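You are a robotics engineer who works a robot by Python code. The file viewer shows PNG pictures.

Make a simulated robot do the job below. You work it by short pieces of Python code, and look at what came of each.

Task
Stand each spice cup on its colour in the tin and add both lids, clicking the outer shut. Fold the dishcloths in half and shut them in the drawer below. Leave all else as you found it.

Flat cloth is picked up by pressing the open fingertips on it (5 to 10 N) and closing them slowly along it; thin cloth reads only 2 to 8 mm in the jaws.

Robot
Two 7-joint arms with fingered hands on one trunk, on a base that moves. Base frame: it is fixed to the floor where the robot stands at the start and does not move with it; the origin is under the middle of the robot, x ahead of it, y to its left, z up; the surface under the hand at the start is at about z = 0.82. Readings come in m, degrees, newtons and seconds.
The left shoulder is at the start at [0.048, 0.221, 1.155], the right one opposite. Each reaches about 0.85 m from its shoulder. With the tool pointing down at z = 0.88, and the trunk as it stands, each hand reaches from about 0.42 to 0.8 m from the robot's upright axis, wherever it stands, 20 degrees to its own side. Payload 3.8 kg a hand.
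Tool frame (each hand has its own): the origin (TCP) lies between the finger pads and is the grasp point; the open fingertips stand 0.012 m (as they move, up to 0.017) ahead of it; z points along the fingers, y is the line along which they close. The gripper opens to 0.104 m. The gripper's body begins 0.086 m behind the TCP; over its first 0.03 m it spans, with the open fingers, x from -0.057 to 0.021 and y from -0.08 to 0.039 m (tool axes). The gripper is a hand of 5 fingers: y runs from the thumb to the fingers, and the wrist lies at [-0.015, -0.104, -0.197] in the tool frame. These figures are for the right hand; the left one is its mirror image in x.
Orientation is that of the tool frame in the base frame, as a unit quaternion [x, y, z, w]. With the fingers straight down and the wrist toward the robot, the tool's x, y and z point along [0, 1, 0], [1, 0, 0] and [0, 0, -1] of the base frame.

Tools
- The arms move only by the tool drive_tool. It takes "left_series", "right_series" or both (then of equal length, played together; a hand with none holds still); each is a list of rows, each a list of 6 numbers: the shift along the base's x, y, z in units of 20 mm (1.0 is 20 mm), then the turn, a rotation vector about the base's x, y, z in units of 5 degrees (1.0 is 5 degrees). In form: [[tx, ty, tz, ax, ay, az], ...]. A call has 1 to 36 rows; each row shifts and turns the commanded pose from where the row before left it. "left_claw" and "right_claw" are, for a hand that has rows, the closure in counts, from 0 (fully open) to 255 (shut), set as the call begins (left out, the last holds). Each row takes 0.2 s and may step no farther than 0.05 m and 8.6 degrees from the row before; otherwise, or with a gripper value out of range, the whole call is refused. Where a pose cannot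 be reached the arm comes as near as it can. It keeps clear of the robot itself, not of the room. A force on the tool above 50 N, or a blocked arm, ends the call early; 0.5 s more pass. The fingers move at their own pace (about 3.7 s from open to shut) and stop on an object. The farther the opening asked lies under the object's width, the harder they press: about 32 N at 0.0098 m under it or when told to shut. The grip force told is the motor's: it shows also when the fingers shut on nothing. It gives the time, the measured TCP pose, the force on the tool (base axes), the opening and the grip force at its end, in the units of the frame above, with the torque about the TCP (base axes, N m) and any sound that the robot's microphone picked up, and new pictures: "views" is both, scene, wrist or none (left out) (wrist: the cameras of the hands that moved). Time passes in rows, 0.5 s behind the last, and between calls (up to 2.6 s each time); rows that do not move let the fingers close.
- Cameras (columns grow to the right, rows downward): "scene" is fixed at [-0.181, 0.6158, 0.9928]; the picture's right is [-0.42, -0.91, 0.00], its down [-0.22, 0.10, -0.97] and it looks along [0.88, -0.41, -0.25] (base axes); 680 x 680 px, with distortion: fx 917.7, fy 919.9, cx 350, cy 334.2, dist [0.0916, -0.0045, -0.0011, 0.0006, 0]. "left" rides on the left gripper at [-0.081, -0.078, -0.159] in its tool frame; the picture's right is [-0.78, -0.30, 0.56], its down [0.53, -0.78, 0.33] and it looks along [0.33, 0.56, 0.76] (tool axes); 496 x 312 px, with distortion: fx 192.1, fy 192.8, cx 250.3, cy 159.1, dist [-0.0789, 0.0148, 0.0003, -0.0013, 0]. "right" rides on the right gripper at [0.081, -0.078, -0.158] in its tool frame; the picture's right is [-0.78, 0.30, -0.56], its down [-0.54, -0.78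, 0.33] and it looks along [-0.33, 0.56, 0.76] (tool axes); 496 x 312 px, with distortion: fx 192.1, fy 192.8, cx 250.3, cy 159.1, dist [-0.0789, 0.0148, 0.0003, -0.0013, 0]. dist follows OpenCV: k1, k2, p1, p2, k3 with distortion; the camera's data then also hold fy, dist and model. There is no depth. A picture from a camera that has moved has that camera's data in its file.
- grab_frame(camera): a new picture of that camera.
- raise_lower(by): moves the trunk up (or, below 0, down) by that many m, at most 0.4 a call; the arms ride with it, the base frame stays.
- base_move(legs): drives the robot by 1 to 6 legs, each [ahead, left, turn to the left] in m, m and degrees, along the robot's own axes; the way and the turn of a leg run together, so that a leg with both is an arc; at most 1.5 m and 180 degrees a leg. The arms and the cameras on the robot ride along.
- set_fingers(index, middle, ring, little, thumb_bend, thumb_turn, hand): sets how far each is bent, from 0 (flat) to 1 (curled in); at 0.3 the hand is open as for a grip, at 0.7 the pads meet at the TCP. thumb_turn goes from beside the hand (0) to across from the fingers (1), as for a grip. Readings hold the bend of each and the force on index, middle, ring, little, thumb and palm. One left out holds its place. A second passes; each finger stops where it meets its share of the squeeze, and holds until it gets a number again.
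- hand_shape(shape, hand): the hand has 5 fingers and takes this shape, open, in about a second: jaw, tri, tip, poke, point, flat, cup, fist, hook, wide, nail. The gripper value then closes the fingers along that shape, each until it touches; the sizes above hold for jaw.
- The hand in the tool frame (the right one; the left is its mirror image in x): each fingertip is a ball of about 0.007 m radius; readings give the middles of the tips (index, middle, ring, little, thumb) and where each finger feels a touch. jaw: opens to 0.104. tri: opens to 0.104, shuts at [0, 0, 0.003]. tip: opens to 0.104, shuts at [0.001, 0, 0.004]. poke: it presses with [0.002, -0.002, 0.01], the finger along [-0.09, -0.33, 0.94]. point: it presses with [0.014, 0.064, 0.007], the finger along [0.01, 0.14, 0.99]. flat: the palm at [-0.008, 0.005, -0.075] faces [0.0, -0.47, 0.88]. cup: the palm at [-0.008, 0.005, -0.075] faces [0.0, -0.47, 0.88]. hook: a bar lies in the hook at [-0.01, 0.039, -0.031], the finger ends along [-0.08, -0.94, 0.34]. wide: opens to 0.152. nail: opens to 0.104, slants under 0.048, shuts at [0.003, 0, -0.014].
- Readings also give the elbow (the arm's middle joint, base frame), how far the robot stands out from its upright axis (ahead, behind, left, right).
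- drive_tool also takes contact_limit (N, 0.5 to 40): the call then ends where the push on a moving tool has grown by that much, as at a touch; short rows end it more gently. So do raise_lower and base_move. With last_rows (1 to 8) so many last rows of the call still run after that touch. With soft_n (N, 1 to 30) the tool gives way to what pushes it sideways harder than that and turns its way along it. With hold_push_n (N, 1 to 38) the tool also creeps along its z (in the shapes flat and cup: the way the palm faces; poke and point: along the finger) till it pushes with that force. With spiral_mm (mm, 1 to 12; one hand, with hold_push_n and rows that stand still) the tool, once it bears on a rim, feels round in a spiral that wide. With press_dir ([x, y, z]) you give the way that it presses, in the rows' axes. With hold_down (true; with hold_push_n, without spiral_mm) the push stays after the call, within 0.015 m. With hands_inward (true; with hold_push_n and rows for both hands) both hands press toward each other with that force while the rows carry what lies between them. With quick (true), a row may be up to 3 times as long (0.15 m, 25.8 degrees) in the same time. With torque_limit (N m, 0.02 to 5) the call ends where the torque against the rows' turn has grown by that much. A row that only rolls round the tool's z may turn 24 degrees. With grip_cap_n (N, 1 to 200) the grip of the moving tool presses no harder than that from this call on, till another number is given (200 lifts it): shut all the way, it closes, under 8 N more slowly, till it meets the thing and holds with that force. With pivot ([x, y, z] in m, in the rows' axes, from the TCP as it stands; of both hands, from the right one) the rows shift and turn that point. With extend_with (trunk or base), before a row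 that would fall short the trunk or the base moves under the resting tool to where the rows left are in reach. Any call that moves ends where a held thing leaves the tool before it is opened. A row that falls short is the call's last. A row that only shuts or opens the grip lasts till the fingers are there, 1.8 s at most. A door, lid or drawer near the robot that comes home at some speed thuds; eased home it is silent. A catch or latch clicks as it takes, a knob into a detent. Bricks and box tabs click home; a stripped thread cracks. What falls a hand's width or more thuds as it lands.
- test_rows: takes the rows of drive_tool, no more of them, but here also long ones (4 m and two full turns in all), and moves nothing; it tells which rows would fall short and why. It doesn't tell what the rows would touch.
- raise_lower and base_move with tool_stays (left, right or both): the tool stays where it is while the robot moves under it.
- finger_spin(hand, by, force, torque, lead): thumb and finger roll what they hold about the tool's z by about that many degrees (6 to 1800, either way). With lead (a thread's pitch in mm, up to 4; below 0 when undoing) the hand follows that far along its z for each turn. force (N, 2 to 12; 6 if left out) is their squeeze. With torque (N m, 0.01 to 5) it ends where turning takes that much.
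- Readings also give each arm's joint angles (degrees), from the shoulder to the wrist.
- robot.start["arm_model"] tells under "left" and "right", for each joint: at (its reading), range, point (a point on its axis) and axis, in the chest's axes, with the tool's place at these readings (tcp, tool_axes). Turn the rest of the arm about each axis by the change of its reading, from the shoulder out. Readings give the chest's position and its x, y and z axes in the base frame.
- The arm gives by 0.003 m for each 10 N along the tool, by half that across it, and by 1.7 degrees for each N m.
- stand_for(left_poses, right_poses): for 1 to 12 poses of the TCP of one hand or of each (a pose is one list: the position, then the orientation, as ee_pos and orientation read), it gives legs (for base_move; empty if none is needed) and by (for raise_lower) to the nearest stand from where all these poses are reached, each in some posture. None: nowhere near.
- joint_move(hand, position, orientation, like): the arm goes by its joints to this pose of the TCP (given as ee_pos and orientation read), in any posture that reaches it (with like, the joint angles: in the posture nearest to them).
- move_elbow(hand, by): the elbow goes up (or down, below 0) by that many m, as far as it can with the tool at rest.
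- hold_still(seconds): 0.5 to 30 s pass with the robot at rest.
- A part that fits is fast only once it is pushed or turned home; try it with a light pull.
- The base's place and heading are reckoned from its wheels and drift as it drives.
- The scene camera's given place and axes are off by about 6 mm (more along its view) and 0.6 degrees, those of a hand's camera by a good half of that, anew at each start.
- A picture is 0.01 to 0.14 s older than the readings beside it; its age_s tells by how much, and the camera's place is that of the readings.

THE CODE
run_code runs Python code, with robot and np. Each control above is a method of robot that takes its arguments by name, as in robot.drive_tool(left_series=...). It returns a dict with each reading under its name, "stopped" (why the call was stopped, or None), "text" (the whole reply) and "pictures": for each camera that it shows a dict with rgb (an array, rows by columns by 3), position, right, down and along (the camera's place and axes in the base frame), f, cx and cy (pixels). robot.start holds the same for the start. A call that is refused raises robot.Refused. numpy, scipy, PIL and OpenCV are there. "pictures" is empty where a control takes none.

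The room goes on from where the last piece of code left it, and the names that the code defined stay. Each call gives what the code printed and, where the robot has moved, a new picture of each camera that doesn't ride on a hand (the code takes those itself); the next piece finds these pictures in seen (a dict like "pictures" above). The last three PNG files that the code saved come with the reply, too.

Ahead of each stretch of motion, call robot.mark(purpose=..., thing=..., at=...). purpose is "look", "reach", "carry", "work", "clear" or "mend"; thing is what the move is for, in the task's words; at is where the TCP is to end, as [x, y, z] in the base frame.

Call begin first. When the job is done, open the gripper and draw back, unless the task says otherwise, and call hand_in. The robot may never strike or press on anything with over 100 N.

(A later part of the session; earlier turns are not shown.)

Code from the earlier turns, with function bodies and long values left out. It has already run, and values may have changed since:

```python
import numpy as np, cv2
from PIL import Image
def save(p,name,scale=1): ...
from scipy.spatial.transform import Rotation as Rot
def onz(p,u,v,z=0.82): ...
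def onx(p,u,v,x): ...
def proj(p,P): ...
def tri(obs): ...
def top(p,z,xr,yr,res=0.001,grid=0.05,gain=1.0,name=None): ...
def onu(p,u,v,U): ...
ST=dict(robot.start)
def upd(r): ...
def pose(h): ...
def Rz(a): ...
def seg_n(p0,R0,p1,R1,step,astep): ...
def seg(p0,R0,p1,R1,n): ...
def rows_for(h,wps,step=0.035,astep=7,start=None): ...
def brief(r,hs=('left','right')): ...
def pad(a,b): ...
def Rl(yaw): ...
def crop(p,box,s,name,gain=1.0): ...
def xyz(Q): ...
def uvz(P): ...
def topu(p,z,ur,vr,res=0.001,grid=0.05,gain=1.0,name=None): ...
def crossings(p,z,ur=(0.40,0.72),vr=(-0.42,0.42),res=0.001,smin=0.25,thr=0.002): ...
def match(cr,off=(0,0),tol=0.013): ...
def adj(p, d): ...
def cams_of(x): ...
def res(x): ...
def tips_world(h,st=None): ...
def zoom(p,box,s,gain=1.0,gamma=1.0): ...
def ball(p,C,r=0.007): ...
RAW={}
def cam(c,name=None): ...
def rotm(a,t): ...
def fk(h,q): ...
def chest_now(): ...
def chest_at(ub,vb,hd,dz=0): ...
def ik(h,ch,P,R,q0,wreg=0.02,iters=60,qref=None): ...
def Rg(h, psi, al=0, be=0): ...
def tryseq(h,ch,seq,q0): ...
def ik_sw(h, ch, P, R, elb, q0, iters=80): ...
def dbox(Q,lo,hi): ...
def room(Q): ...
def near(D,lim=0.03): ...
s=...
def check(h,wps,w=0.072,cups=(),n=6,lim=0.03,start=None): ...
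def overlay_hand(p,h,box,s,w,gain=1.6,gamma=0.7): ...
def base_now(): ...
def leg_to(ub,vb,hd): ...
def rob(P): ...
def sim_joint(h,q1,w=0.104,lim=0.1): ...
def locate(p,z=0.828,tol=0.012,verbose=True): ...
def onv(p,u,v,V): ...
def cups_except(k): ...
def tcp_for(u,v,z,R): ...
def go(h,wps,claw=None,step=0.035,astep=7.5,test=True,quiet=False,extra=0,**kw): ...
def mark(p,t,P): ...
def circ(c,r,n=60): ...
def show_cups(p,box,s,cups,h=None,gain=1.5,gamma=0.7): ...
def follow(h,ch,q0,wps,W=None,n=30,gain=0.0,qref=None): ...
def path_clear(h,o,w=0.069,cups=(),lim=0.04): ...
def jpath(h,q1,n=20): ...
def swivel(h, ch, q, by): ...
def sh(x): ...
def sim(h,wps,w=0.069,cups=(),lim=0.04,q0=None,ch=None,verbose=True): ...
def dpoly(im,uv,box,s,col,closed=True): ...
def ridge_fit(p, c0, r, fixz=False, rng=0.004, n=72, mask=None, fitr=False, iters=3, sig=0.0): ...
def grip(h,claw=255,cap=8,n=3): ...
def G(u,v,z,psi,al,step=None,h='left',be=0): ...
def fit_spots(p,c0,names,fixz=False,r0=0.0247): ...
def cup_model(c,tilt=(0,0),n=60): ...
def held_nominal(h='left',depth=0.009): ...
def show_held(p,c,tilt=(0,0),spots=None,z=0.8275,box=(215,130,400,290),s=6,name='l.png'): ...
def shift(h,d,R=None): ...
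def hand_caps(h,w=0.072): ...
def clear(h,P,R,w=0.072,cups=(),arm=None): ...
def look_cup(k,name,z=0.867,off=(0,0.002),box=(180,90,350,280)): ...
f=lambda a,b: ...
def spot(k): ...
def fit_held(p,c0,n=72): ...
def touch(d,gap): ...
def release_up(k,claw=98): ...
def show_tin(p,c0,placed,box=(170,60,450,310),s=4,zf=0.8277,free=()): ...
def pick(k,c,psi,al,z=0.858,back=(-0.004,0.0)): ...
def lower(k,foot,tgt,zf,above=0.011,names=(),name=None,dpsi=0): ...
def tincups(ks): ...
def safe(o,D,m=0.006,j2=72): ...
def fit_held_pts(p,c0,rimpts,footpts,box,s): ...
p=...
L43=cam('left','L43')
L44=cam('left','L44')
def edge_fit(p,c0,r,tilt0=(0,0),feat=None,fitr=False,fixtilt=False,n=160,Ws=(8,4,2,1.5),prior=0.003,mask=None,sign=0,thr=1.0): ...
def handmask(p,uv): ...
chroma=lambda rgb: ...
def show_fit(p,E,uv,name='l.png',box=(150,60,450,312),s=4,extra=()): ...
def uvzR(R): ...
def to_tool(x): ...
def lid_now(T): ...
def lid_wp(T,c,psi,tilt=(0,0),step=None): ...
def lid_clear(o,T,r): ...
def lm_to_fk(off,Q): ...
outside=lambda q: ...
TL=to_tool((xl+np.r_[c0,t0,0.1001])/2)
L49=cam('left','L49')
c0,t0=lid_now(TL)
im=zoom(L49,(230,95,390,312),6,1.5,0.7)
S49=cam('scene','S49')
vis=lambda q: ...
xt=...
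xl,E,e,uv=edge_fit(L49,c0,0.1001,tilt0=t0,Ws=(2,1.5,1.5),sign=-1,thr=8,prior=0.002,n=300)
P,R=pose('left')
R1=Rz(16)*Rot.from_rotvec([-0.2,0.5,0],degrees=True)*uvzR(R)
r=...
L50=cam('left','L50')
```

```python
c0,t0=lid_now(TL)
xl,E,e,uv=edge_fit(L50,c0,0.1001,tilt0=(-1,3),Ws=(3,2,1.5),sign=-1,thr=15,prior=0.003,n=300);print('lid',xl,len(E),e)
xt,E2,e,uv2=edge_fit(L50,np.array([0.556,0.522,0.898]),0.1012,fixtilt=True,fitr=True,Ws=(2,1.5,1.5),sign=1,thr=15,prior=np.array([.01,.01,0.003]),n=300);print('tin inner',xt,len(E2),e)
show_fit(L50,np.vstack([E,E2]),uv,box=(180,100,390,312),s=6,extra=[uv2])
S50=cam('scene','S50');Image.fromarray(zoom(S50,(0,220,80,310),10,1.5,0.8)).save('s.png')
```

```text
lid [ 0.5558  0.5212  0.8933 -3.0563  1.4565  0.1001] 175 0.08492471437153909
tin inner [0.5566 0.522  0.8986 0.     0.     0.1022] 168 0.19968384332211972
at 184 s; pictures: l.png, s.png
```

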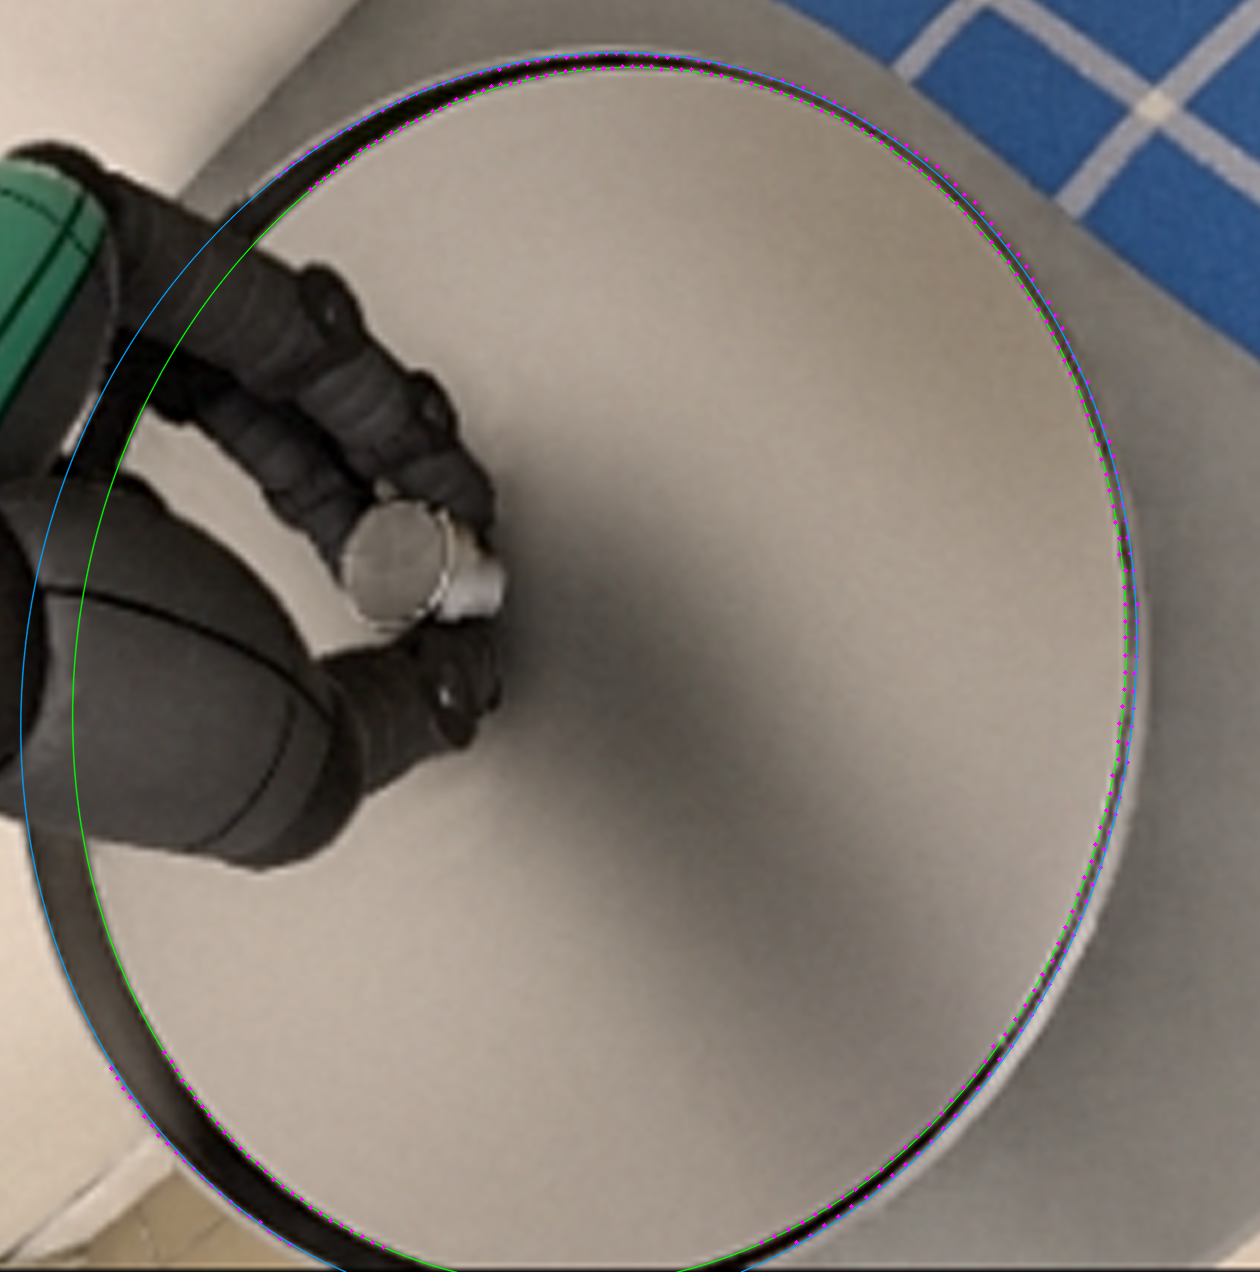

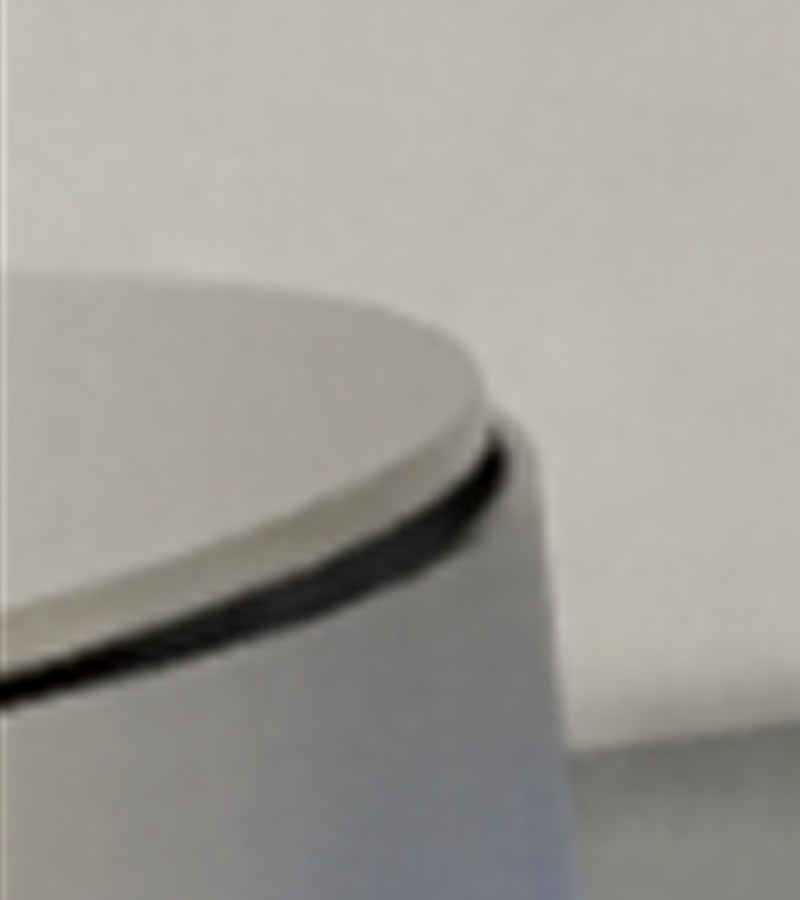

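```python
TL=to_tool(xl)
mark('carry','inner lid',lid_wp(TL,(0.5568,0.522,0.870),-15)[0])
wps=[lid_wp(TL,(0.557,0.5219,0.8935),-15,tilt=(-2.6,1.2),step=0.001),lid_wp(TL,(0.557,0.522,0.885),-15,tilt=(-1.3,0.6),step=0.002),lid_wp(TL,(0.5568,0.522,0.878),-15,step=0.0025),lid_wp(TL,(0.5568,0.522,0.862),-15,step=0.002)]
r=go('left',wps,contact_limit=2.5)
c0,t0=lid_now(TL);print(c0,t0,r['left_touch'])
L51=cam('left','L51')
xl,E,e,uv=edge_fit(L51,c0,0.1001,tilt0=t0,Ws=(4,2,1.5),sign=-1,thr=15,prior=0.003,n=300,mask=lambda q:(q[:,0]<300)|(q[:,1]<135));print('lid',xl,len(E),e)
show_fit(L51,E,uv,box=(160,80,400,312),s=5)
```

```text
t 187.7 stopped stopped in row 15 (left hand): the force on the tool changed by as much as was asked; the commanded pose now lies on the row's line, as far along as the tool got
left [0.3902, 0.6544, 0.8828] [0.7, 0.714, 0.004, 0.0] F [0.1, -0.4, -0.6] T [0.01, -0.04, 0.0] w 0.0093 gf 11.8 ff [15.7, 4.8, 0.1, 0.1, 13.0, 0.1] j [-13.3, 36.7, 12.3, 96.8, 47.0, -52.6, -15.2] elb [-0.031, 0.5742, 1.108]
left joints allow a turn about the tool's z of: [160.0, -220.0] | stops so far: 1 | stopped in row 15 (left hand): the force on the tool changed by as much as was asked; the commanded pose now lies on the row's line, as far along as the tool got
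uvz [0.5555 0.5215 0.8828] elbow [0.1285 0.5605 1.108 ] err [ 0.0755 -0.0306 10.456 ]
[0.5569 0.5219 0.8725] [-0.4145  0.0606] [[-0.0073, 0.0121, 0.0035], [0.0061, 0.0082, 0.0], None, None, [-0.0008, -0.01, 0.0004]]
lid [ 0.5564  0.5216  0.8725  1.3372 -1.3172  0.1001] 98 0.09176239742152115
at 188 s; pictures: scene, l.png
```

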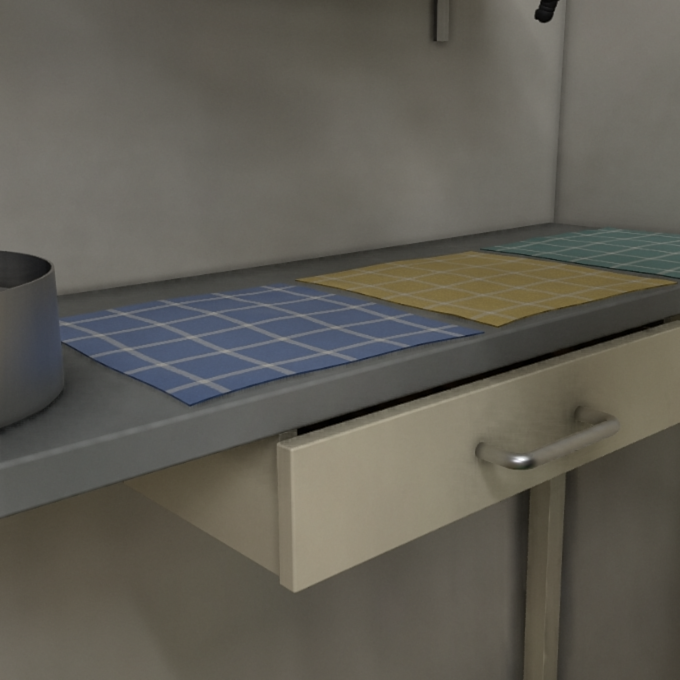

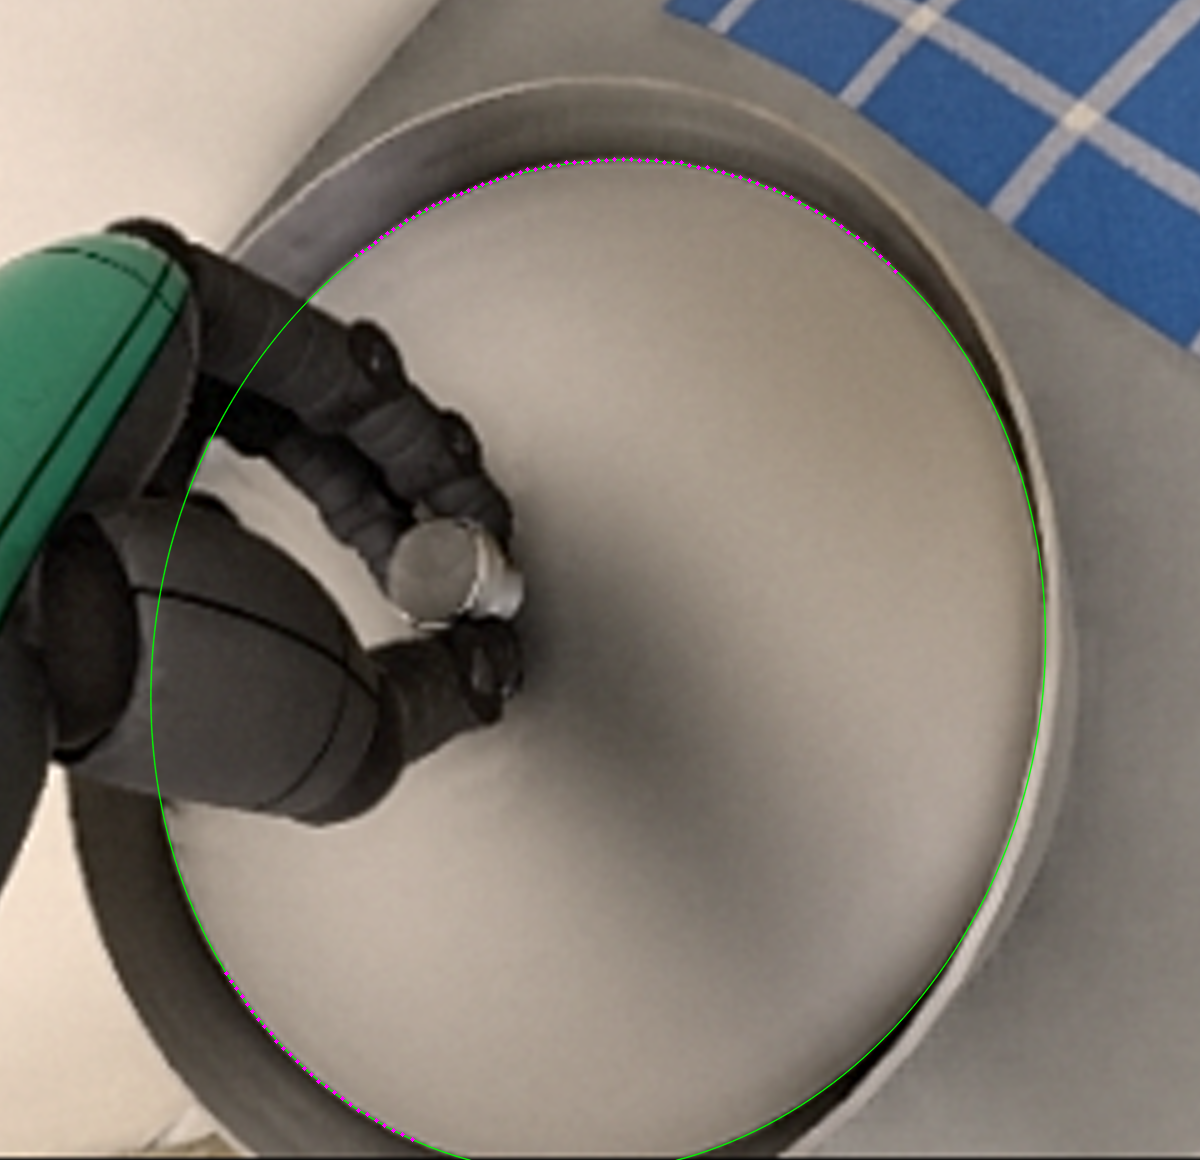

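```python
mark('clear','inner lid',shift('left',[0,0.02,0.08])[0])
r=upd(robot.drive_tool(left_series=[[0.]*6],left_claw=140));print(r['left_grip_width'],r['left_finger forces'],r['left_wrist_force'])
r=go('left',[shift('left',[0,0,0.03])+(0.015,),shift('left',[-0.003,0.02,0.09])+(0.03,)])
L52=cam('left','L52')
xl,E,e,uv=edge_fit(L52,np.array([0.5566,0.522,0.872]),0.1001,Ws=(3,2,1.5),sign=-1,thr=15,prior=0.003,n=300);print('lid',xl,len(E),e)
xt,n,e,E2=ridge_fit(L52,[0.5566,0.522,0.898],0.1025,fixz=True,fitr=True,n=200);print('rim',xt,n,e)
show_fit(L52,E,uv,box=(200,100,420,312),s=5)
kt=tri([(L43,858/2.5-.3,181/2.5-.3),(L44,948/2.5-.3,58/2.5-.3)]);print(uvz(kt[0]),kt[1])
Image.fromarray(np.hstack([zoom(L44,(355,5,405,55),10,1.6,0.6),zoom(L43,(320,50,370,100),10,1.6,0.6)])).save('c.png')
```

```text
0.0471 [0.2, 0.1, 0.1, 0.1, 0.1, 0.0] [0.1, -0.2, 0.3]
t 190.6 stopped None
left [0.3815, 0.6729, 0.9731] [0.7, 0.714, 0.004, 0.001] F [0.0, -0.1, -0.5] T [0.01, -0.05, 0.02] w 0.0467 gf 0.1 ff [0.1, 0.1, 0.0, 0.0, 0.1, 0.1] j [-16.2, 42.7, 21.7, 106.5, 52.7, -63.3, -11.3] elb [-0.0398, 0.5991, 1.1319]
left joints allow a turn about the tool's z of: [170.0, -230.0] | stops so far: 1
uvz [0.5522 0.5417 0.9731] elbow [0.1269 0.5869 1.1319] err [-0.3035  0.1017  0.4   ]
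lid [ 0.5568  0.5226  0.8701 -0.0197 -1.4427  0.1001] 214 0.10360631526324733
rim [0.5571 0.5232 0.898  0.1035] 163 0.1715189537851262
[0.6605 0.0586 1.2194] [0.0003347588602240359, 0.0003347588602240371]
at 191 s; pictures: scene, l.png, c.png
```

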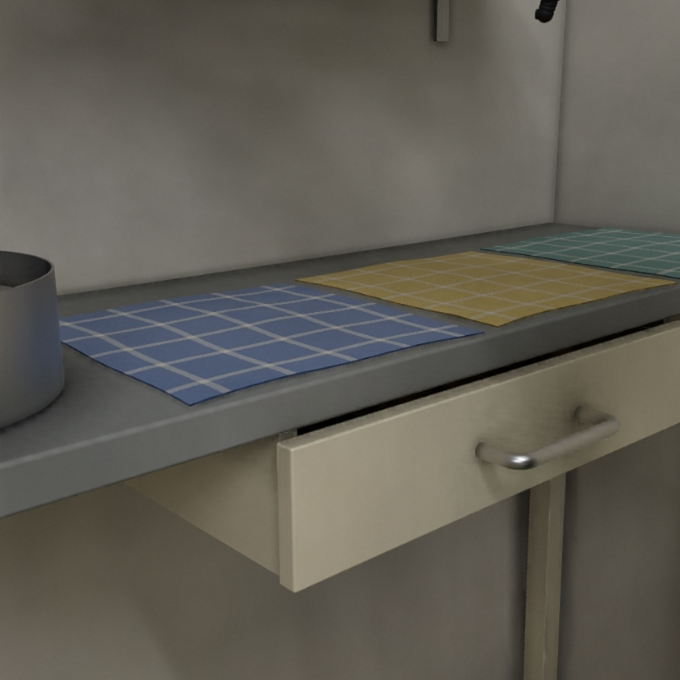

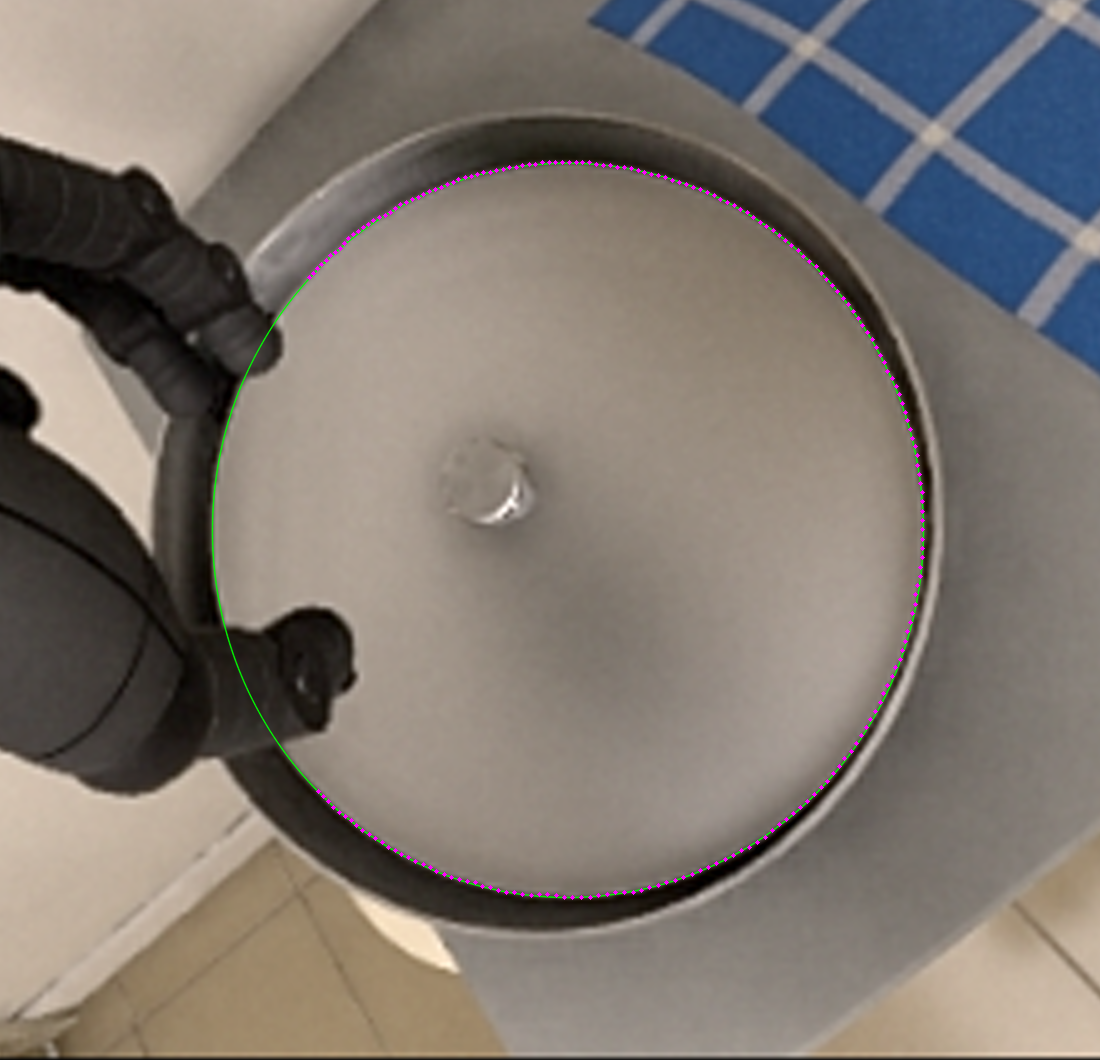

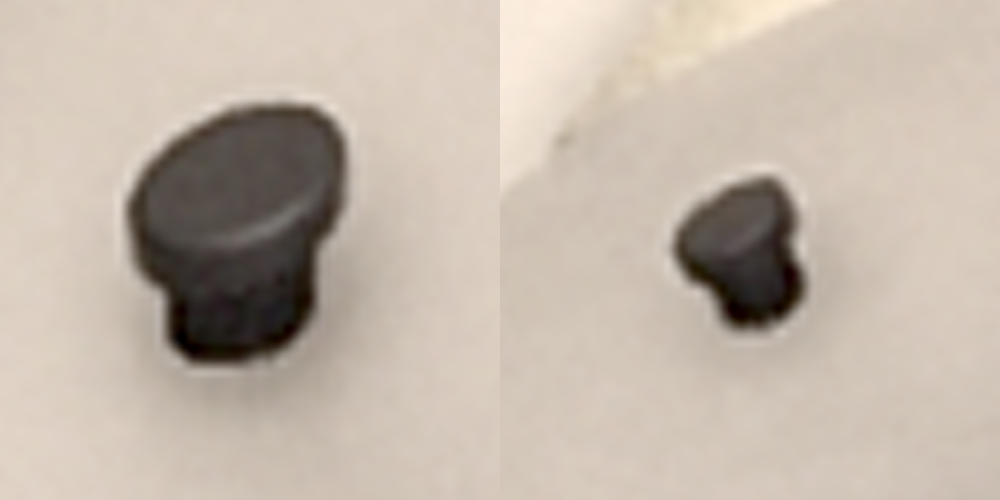

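```python
wps=[G(0.55,0.58,1.12,-15,0),G(0.57,0.56,1.25,-15,0),G(0.63,0.28,1.275,-28,0),G(0.654,0.066,1.255,-38,0)]
o,D=sim('left',wps,lim=0.06);print(max(x[0][1] for x in o),min(x[0][0] for x in o),min(x[0][5] for x in o));safe(o,D,j2=84)
mark('reach','outer lid',G(0.6605,0.0586,1.21,-38,0)[0])
r=go('left',wps,step=0.045,claw=130)
L53=cam('left','L53');save(L53,'l.png',2.5)
topu(L53,1.199,(0.52,0.80),(-0.08,0.20),res=0.0003,grid=0.02,name='c.png',gain=1.2);
```

```text
wp 0 [-12.  54.  36. 110.  66. -81.  -9.] elb [0.16 0.62 1.18] err 0.0000
  wp 1 [  5.  74.  27. 105.  79. -87.   2.] elb [0.2  0.65 1.27] err 0.0000
  wp 2 [-29. 138.  34. 101. 117. -43.  20.] elb [0.29 0.54 1.53] err 0.0000
  wp 3 [-59. 147.  65.  80. 103. -50.  29.] elb [0.38 0.48 1.46] err 0.1052
   {'wall': (0.0279, 'index', 39)}
147.0 -59.012486962820134 -87.17034365370026
Traceback (most recent call last):
  File "code92", line 3, in <module>
    o,D=sim('left',wps,lim=0.06);print(max(x[0][1] for x in o),min(x[0][0] for x in o),min(x[0][5] for x in o));safe(o,D,j2=84)
                                                                                                                ~~~~^^^^^^^^^^^
  File "code52", line 3, in safe
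    jm=max(x[0][1] for x in o);assert jm<j2,jm
                                      ^^^^^
AssertionError: 147.0
at 191 s; pictures: none, as the robot has not moved
```

```python
C_={'a':[G(0.55,0.58,1.12,-15,0,be=8),G(0.57,0.55,1.25,-15,0,be=18),G(0.62,0.30,1.28,-28,0,be=18),G(0.654,0.066,1.255,-38,0)],
'b':[G(0.55,0.58,1.12,-15,0),G(0.57,0.56,1.25,-15,0),G(0.63,0.28,1.275,-28,0),G(0.654,0.066,1.255,-38,0)]}
for by in(0,-0.03,-0.05):
    q0=swivel('left',chest_now(),ST['left_joint angles'],by)[-1][0] if by else None
    for k,w in C_.items():
        o,D=sim('left',w,q0=q0,verbose=False,lim=0.06);print(by,k,'j2max %.0f j6min %.0f'%(max(x[0][1] for x in o),min(x[0][5] for x in o)),sh(o[-1]),D)
        back=[G(0.66,0.06,1.21,-38,0),G(0.65,0.08,1.25,-38,0),G(0.61,0.40,1.25,-22,0),G(0.56,0.59,1.245,-15,0),G(0.555,0.595,1.10,-15,0),G(0.557,0.522,0.92,-15,0)]
        o2,D=sim('left',back,q0=o[-1][0],verbose=False,lim=0.0);print('     back j2max %.0f j1min %.0f'%(max(x[0][1] for x in o2),min(x[0][0] for x in o2)),sh(o2[-1]),np.linalg.norm(o2[-1][3]-back[-1][0]).round(4))
```

```text
0 a j2max 81 j6min -86 [ 79.  14. -52.  76.  54. -86.  20.] elb [0.42 0.38 1.3 ] {'shelf': (0.0548, 'thumb', 23)}
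     back j2max 110 j1min 27 [ 27.  86. -61. 102.  59. -22.  27.] elb [0.2  0.66 1.3 ] 0.0
0 b j2max 147 j6min -87 [-59. 147.  65.  80. 103. -50.  29.] elb [0.38 0.48 1.46] {'wall': (0.0279, 'index', 39)}
     back j2max 147 j1min -66 [-66.  97.  28. 102.  54. -16.  39.] elb [0.22 0.66 1.33] 0.0158
-0.03 a j2max 56 j6min -91 [ 74.  10. -44.  76.  47. -90.  17.] elb [0.41 0.36 1.28] {'shelf': (0.0548, 'thumb', 23)}
     back j2max 68 j1min -11 [-11.  33.  18. 102.  45. -62. -17.] elb [0.13 0.55 1.1 ] 0.0
-0.03 b j2max 63 j6min -100 [ 74.  10. -44.  76.  47. -90.  17.] elb [0.41 0.36 1.28] {}
     back j2max 68 j1min -11 [-11.  33.  18. 102.  45. -62. -17.] elb [0.13 0.55 1.1 ] 0.0
-0.05 a j2max 43 j6min -95 [ 71.   6. -37.  76.  40. -93.  13.] elb [0.41 0.35 1.26] {'shelf': (0.0548, 'thumb', 23)}
     back j2max 56 j1min -8 [ -8.  25.  23. 102.  40. -68. -23.] elb [0.14 0.51 1.08] 0.0
-0.05 b j2max 52 j6min -106 [ 71.   6. -37.  76.  40. -93.  13.] elb [0.41 0.35 1.26] {'shelf': (0.0594, 'elbow', 36)}
     back j2max 56 j1min -8 [ -8.  25.  23. 102.  41. -68. -23.] elb [0.14 0.51 1.08] 0.0
at 191 s; pictures: none, as the robot has not moved
```

```python
mark('reach','outer lid',G(0.6605,0.0586,1.21,-38,0)[0])
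r=upd(robot.move_elbow(hand='left',by=-0.04));brief(r,('left',))
wps=[G(0.55,0.58,1.12,-15,0,be=4),G(0.57,0.555,1.25,-15,0,be=8),G(0.625,0.29,1.275,-28,0,be=8),G(0.654,0.066,1.255,-38,0)]
o,D=sim('left',wps,lim=0.06);safe(o,D,j2=70)
r=go('left',wps,step=0.045,claw=130)
L53=cam('left','L53');save(L53,'l.png',2.5)
topu(L53,1.199,(0.52,0.80),(-0.08,0.20),res=0.0003,grid=0.02,name='c.png',gain=1.2);
```

```text
t 191.7 stopped None
left [0.3818, 0.6729, 0.9728] [0.7, 0.714, 0.004, 0.001] F [0.2, -0.1, -0.2] T [0.02, 0.0, 0.02] w 0.0467 gf 0.0 ff [0.1, 0.1, 0.0, 0.0, 0.0, 0.0] j [-9.6, 30.9, 26.1, 106.5, 45.7, -72.1, -19.4] elb [-0.018, 0.5559, 1.0941]
stops so far: 1
  wp 0 [ -3.  41.  38. 112.  58. -88. -16.] elb [0.17 0.58 1.13] err 0.0000
  wp 1 [ 14.  54.  31. 111.  65. -96.  -4.] elb [0.23 0.61 1.19] err 0.0000
  wp 2 [ 54.  41. -21. 110.  55. -94.  16.] elb [0.35 0.53 1.23] err 0.0000
  wp 3 [ 74.   9. -43.  76.  46. -91.  16.] elb [0.41 0.36 1.28] err 0.0000
   {'shelf': (0.0597, 'thumb', 23)}
t 196.2 stopped None
left [0.6104, 0.2425, 1.2589] [0.83, 0.558, 0.003, -0.005] F [0.1, -0.2, -0.3] T [0.0, -0.03, 0.01] w 0.0502 gf 0.1 ff [0.0, 0.0, 0.0, 0.1, 0.0, 0.1] j [74.9, 9.9, -44.8, 76.5, 47.4, -90.1, 16.7] elb [0.299, 0.466, 1.2821]
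left joints allow a turn about the tool's z of: [60.0, -100.0] | stops so far: 1
uvz [0.6536 0.0649 1.2589] elbow [0.4159 0.3655 1.2821] err [-0.0731 -1.2101 -0.1   ]
at 196 s; pictures: scene, l.png, c.png
```

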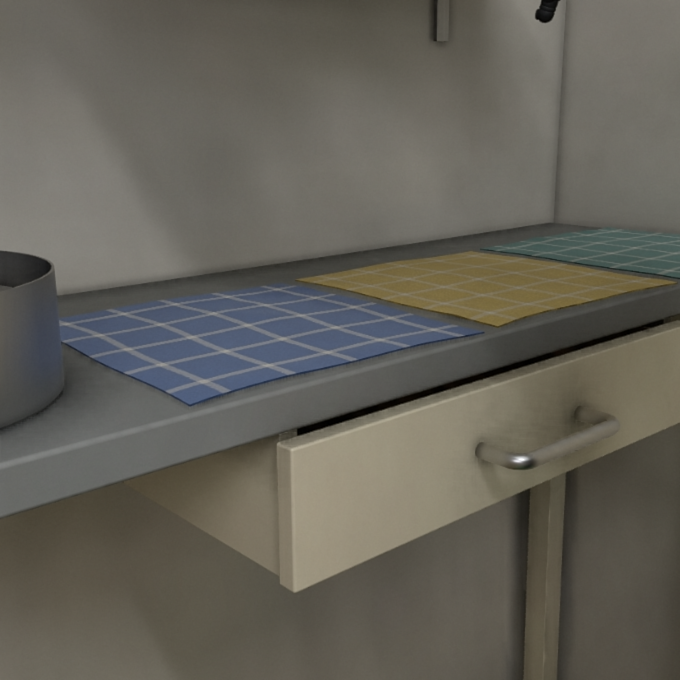

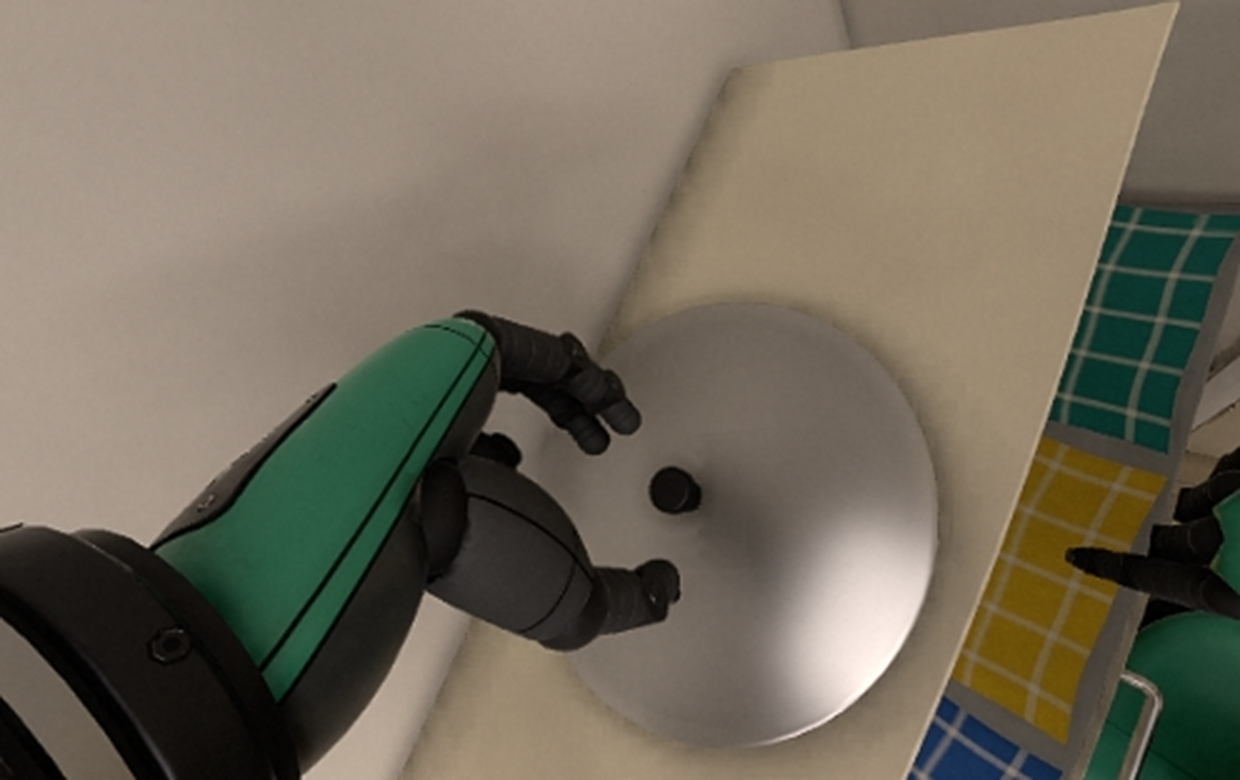

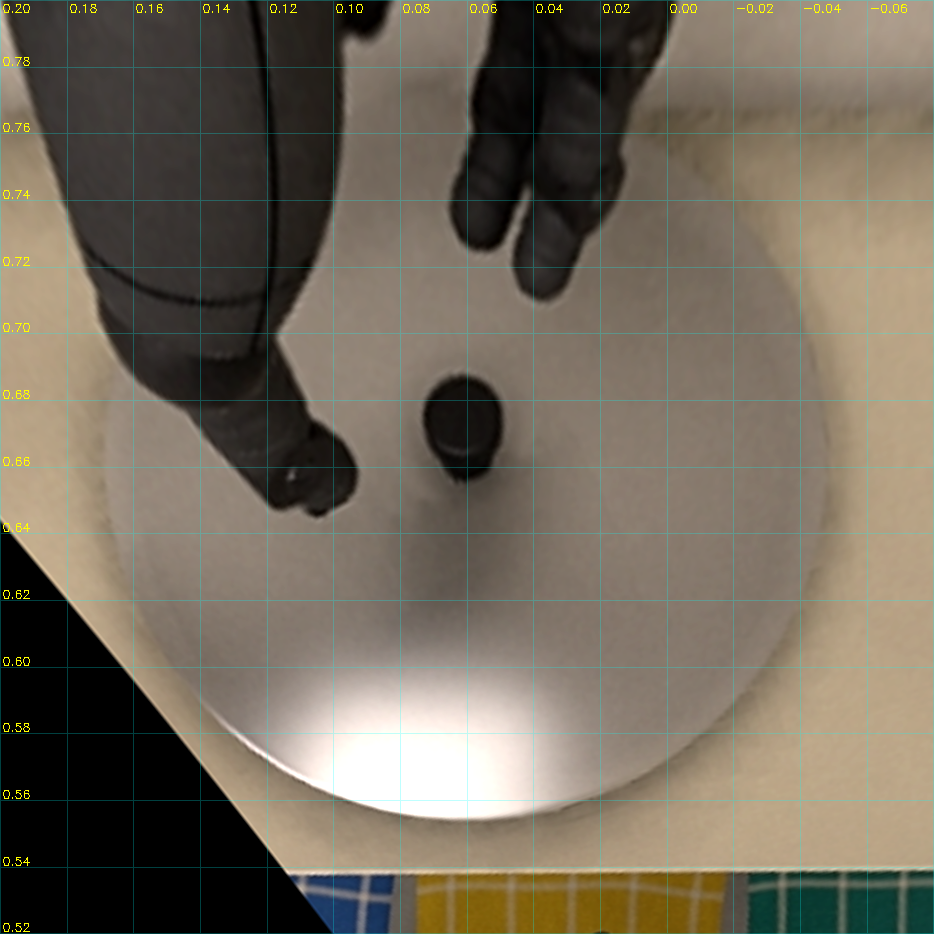

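```python
import inspect
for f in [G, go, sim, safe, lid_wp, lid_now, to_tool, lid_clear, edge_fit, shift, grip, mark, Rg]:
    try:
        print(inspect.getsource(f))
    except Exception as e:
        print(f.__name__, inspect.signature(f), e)
p=cam('left','L54'); save(p,'L54',2)
s=cam('scene','S54'); save(s,'S54',1)
print(pose('left'))
```

```text
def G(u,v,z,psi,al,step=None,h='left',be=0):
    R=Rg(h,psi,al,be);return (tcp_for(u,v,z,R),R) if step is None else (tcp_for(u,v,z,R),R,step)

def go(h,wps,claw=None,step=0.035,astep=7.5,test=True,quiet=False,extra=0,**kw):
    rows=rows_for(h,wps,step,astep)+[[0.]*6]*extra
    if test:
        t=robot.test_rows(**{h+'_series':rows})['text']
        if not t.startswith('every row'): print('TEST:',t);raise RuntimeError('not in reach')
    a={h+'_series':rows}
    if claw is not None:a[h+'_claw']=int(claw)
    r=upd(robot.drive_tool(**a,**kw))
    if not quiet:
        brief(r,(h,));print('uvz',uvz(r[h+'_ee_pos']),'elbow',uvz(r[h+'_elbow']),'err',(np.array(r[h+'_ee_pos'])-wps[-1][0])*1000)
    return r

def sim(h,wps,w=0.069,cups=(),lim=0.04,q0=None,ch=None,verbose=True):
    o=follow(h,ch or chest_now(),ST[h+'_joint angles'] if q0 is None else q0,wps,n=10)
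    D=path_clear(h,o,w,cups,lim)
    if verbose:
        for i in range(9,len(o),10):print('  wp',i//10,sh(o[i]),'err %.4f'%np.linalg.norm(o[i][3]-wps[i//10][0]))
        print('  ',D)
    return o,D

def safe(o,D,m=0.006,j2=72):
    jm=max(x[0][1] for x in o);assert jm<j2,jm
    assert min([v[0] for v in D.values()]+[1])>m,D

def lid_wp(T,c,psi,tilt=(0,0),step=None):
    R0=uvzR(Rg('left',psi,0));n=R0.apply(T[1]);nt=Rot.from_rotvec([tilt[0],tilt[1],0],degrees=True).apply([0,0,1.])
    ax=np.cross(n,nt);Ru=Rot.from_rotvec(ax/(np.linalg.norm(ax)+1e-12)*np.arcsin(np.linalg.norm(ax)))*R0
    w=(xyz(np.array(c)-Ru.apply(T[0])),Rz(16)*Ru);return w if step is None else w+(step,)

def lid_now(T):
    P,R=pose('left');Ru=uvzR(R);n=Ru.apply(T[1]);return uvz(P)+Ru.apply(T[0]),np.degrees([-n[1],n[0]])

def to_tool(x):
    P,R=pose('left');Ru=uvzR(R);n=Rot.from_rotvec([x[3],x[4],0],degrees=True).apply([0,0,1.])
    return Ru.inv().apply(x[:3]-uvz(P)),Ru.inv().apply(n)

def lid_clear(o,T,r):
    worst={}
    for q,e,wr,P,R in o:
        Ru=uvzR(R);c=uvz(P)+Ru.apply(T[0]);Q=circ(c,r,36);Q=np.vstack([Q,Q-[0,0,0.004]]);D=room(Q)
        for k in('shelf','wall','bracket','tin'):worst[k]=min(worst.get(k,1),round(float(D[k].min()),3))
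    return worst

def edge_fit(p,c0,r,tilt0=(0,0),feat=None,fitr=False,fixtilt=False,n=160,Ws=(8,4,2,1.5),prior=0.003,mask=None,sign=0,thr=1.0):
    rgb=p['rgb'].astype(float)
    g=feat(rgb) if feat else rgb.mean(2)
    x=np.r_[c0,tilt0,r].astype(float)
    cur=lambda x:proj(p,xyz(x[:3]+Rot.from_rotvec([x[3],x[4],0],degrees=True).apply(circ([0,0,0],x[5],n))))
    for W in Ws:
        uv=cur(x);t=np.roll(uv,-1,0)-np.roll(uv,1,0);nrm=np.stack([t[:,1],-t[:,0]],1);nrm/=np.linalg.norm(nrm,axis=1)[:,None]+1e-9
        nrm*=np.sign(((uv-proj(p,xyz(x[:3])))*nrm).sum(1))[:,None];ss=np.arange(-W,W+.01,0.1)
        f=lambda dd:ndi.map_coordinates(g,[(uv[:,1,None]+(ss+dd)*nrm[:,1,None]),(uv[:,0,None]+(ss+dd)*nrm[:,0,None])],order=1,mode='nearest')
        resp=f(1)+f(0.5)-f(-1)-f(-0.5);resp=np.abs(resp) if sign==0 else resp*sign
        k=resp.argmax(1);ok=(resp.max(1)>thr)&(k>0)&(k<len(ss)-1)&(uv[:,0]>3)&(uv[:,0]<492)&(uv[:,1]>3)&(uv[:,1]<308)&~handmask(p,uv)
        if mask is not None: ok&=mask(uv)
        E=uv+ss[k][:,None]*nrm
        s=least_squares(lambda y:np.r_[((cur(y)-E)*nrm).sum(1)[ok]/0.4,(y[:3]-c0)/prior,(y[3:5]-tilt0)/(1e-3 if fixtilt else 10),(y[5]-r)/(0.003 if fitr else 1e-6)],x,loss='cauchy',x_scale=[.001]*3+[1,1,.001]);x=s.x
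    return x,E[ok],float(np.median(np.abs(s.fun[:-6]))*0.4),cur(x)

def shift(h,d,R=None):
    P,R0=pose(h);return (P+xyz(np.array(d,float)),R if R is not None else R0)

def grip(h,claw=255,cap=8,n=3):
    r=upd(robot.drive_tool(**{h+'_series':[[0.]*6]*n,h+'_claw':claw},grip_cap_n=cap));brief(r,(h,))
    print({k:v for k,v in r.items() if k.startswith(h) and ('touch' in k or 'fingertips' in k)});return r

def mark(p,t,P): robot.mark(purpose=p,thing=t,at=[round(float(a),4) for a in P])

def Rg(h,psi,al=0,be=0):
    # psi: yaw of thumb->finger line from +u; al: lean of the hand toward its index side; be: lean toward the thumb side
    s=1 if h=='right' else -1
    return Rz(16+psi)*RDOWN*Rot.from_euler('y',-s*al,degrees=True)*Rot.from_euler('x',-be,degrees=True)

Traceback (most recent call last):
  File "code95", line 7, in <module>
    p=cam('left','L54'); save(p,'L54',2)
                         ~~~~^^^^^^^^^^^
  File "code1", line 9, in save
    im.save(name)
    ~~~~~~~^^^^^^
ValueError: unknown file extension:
at 196 s; pictures: none, as the robot has not moved
```

```python
p=cam('left','L54'); save(p,'L54.png',2)
s=cam('scene','S54'); save(s,'S54.png',1)
print(pose('left'))
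```

```text
(array([0.6104, 0.2425, 1.2589]), Rotation.from_matrix(array([[ 0.3774,  0.926 , -0.0006],
                            [ 0.926 , -0.3774,  0.0116],
                            [ 0.0106, -0.005 , -0.9999]])))
at 196 s; pictures: L54.png, S54.png
```

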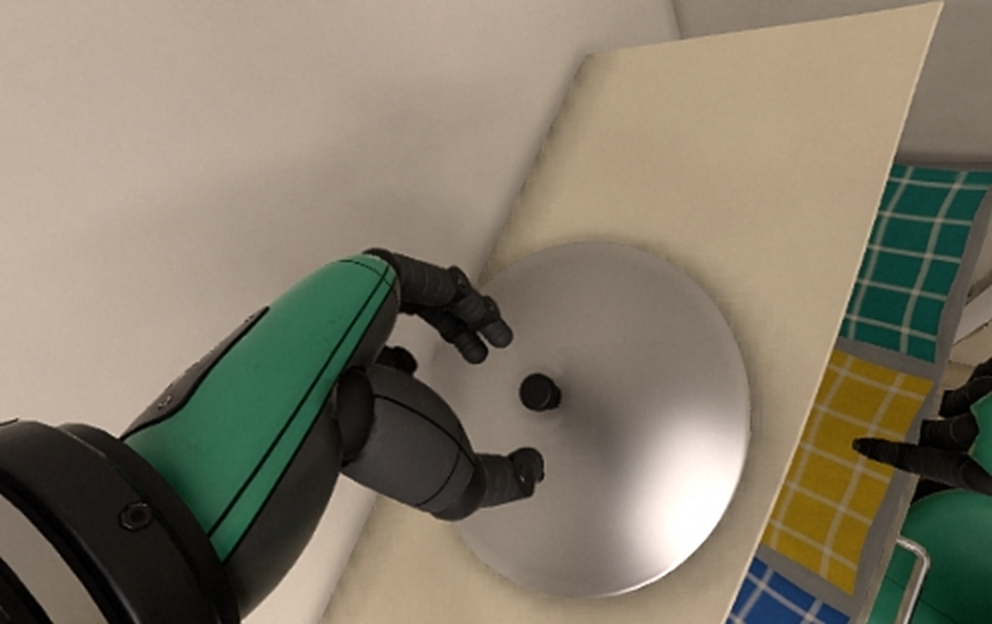

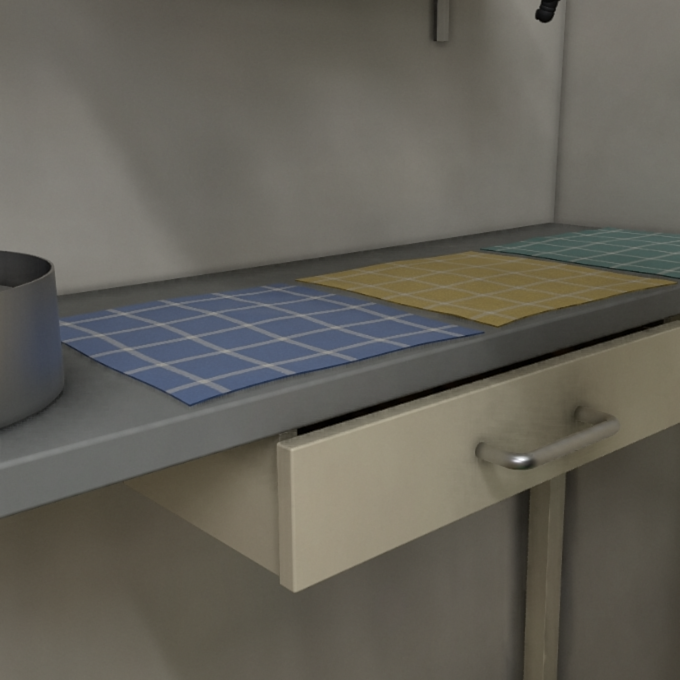

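```python
print(list(RAW.keys())[-12:])
Image.fromarray(zoom(p,(225,150,315,255),9,gain=1.6,gamma=0.7)).save('a.png')
topu(p,1.219,(0.63,0.69),(0.03,0.09),res=0.0001,grid=0.01,gain=2.0,name='b.png')
print(tips_world('left'))
print(ST['left_fingertips'] if 'left_fingertips' in ST else [k for k in ST if k.startswith('left')])
```

```text
['L46', 'L47', 'L48', 'L49', 'S49', 'L50', 'S50', 'L51', 'L52', 'L53', 'L54', 'S54']
[[0.6373 0.2221 1.2544]
 [0.644  0.2375 1.254 ]
 [0.6138 0.2674 1.3152]
 [0.6168 0.2776 1.3212]
 [0.58   0.2552 1.2559]]
[[-0.0088, 0.0326, 0.0042], [0.008, 0.033, 0.0048], [0.0249, -0.0065, -0.056], [0.0356, -0.0076, -0.0619], [0.0003, -0.0329, 0.0032]]
at 196 s; pictures: a.png, b.png
```

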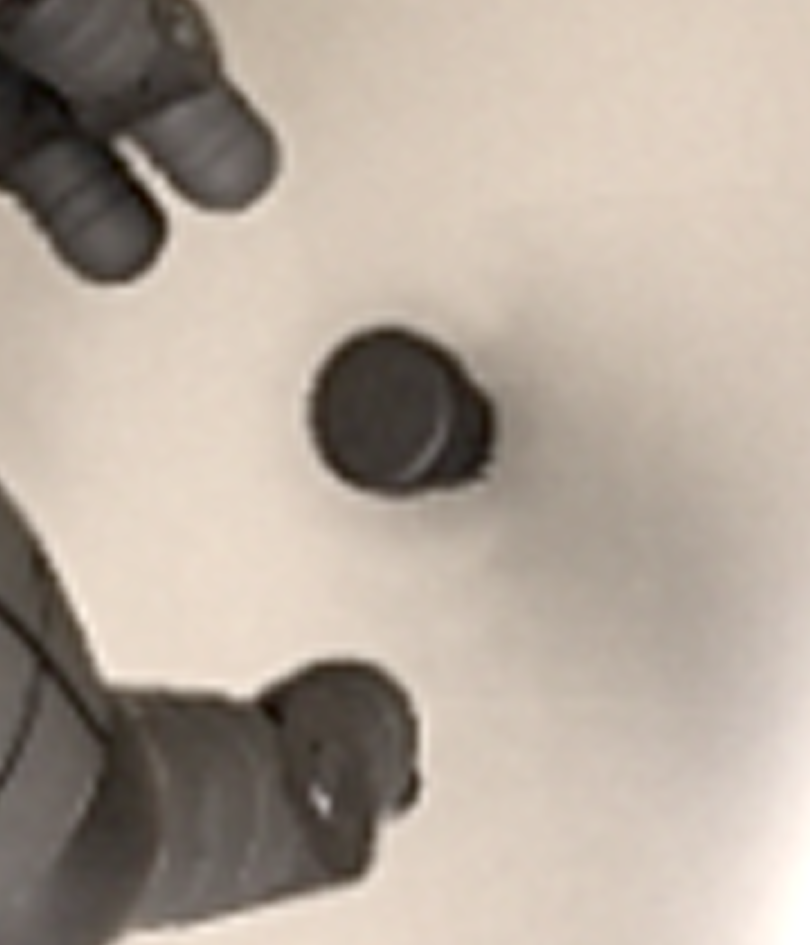

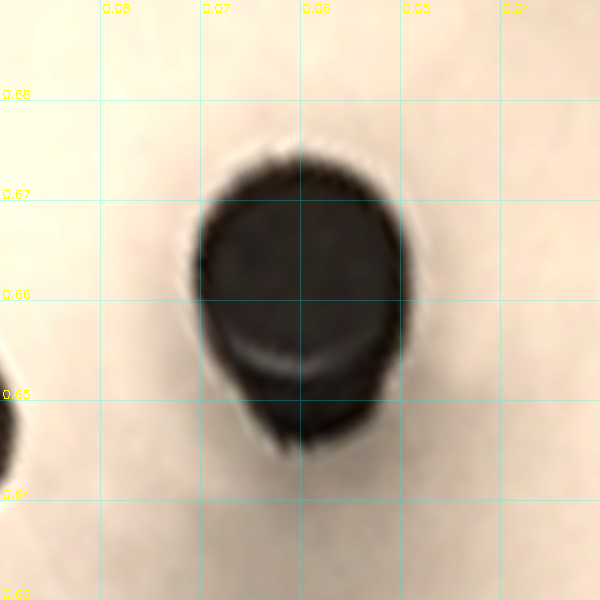

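```python
print(uvz(p['position']))
d=xyz([0.6455,0.060,1.219]);c=np.array(p['position']);U=uvz(c);D_=uvz(d)
for zb in (1.203,1.2,1.197):
    t=(zb-U[2])/(1.219-U[2]);print(zb,U+(D_-U)*t)
print('down dir',uvz(p['down']))
wps=[G(0.6625,0.0595,1.23,-38,0),G(0.6625,0.0595,1.207,-38,0)]
o,D=sim('left',wps,w=0.05)
print(clear('left',*wps[-1],0.05))
im=zoom(p,(200,140,300,260),8,gain=1.6,gamma=0.7)
for t in proj(p,tips_world('left')):
    cv2.circle(im,(int((t[0]-200)*8),int((t[1]-140)*8)),int(0.007/0.19*192*8),(255,0,0),1)
Image.fromarray(im).save('a.png')
```

```text
[0.544  0.0461 1.4156]
1.203 [0.6538 0.0611 1.203 ]
1.2 [0.6553 0.0613 1.2   ]
1.197 [0.6569 0.0616 1.197 ]
down dir [-0.2797  0.9046 -0.3215]
  wp 0 [ 73.  10. -46.  75.  46. -87.  16.] elb [0.41 0.36 1.27] err 0.0000
  wp 1 [ 70.  10. -46.  76.  45. -85.  17.] elb [0.41 0.37 1.26] err 0.0000
   {'shelf': (0.012, 'thumb', 19)}
{'wall': (0.0534, 'little'), 'side': (0.4296, 'camera'), 'frame': (0.4465, 'camera'), 'shelf': (0.012, 'thumb'), 'bracket': (0.1968, 'index'), 'counter': (0.373, 'thumb'), 'tin': (0.4563, 'thumb')}
at 196 s; pictures: a.png
```

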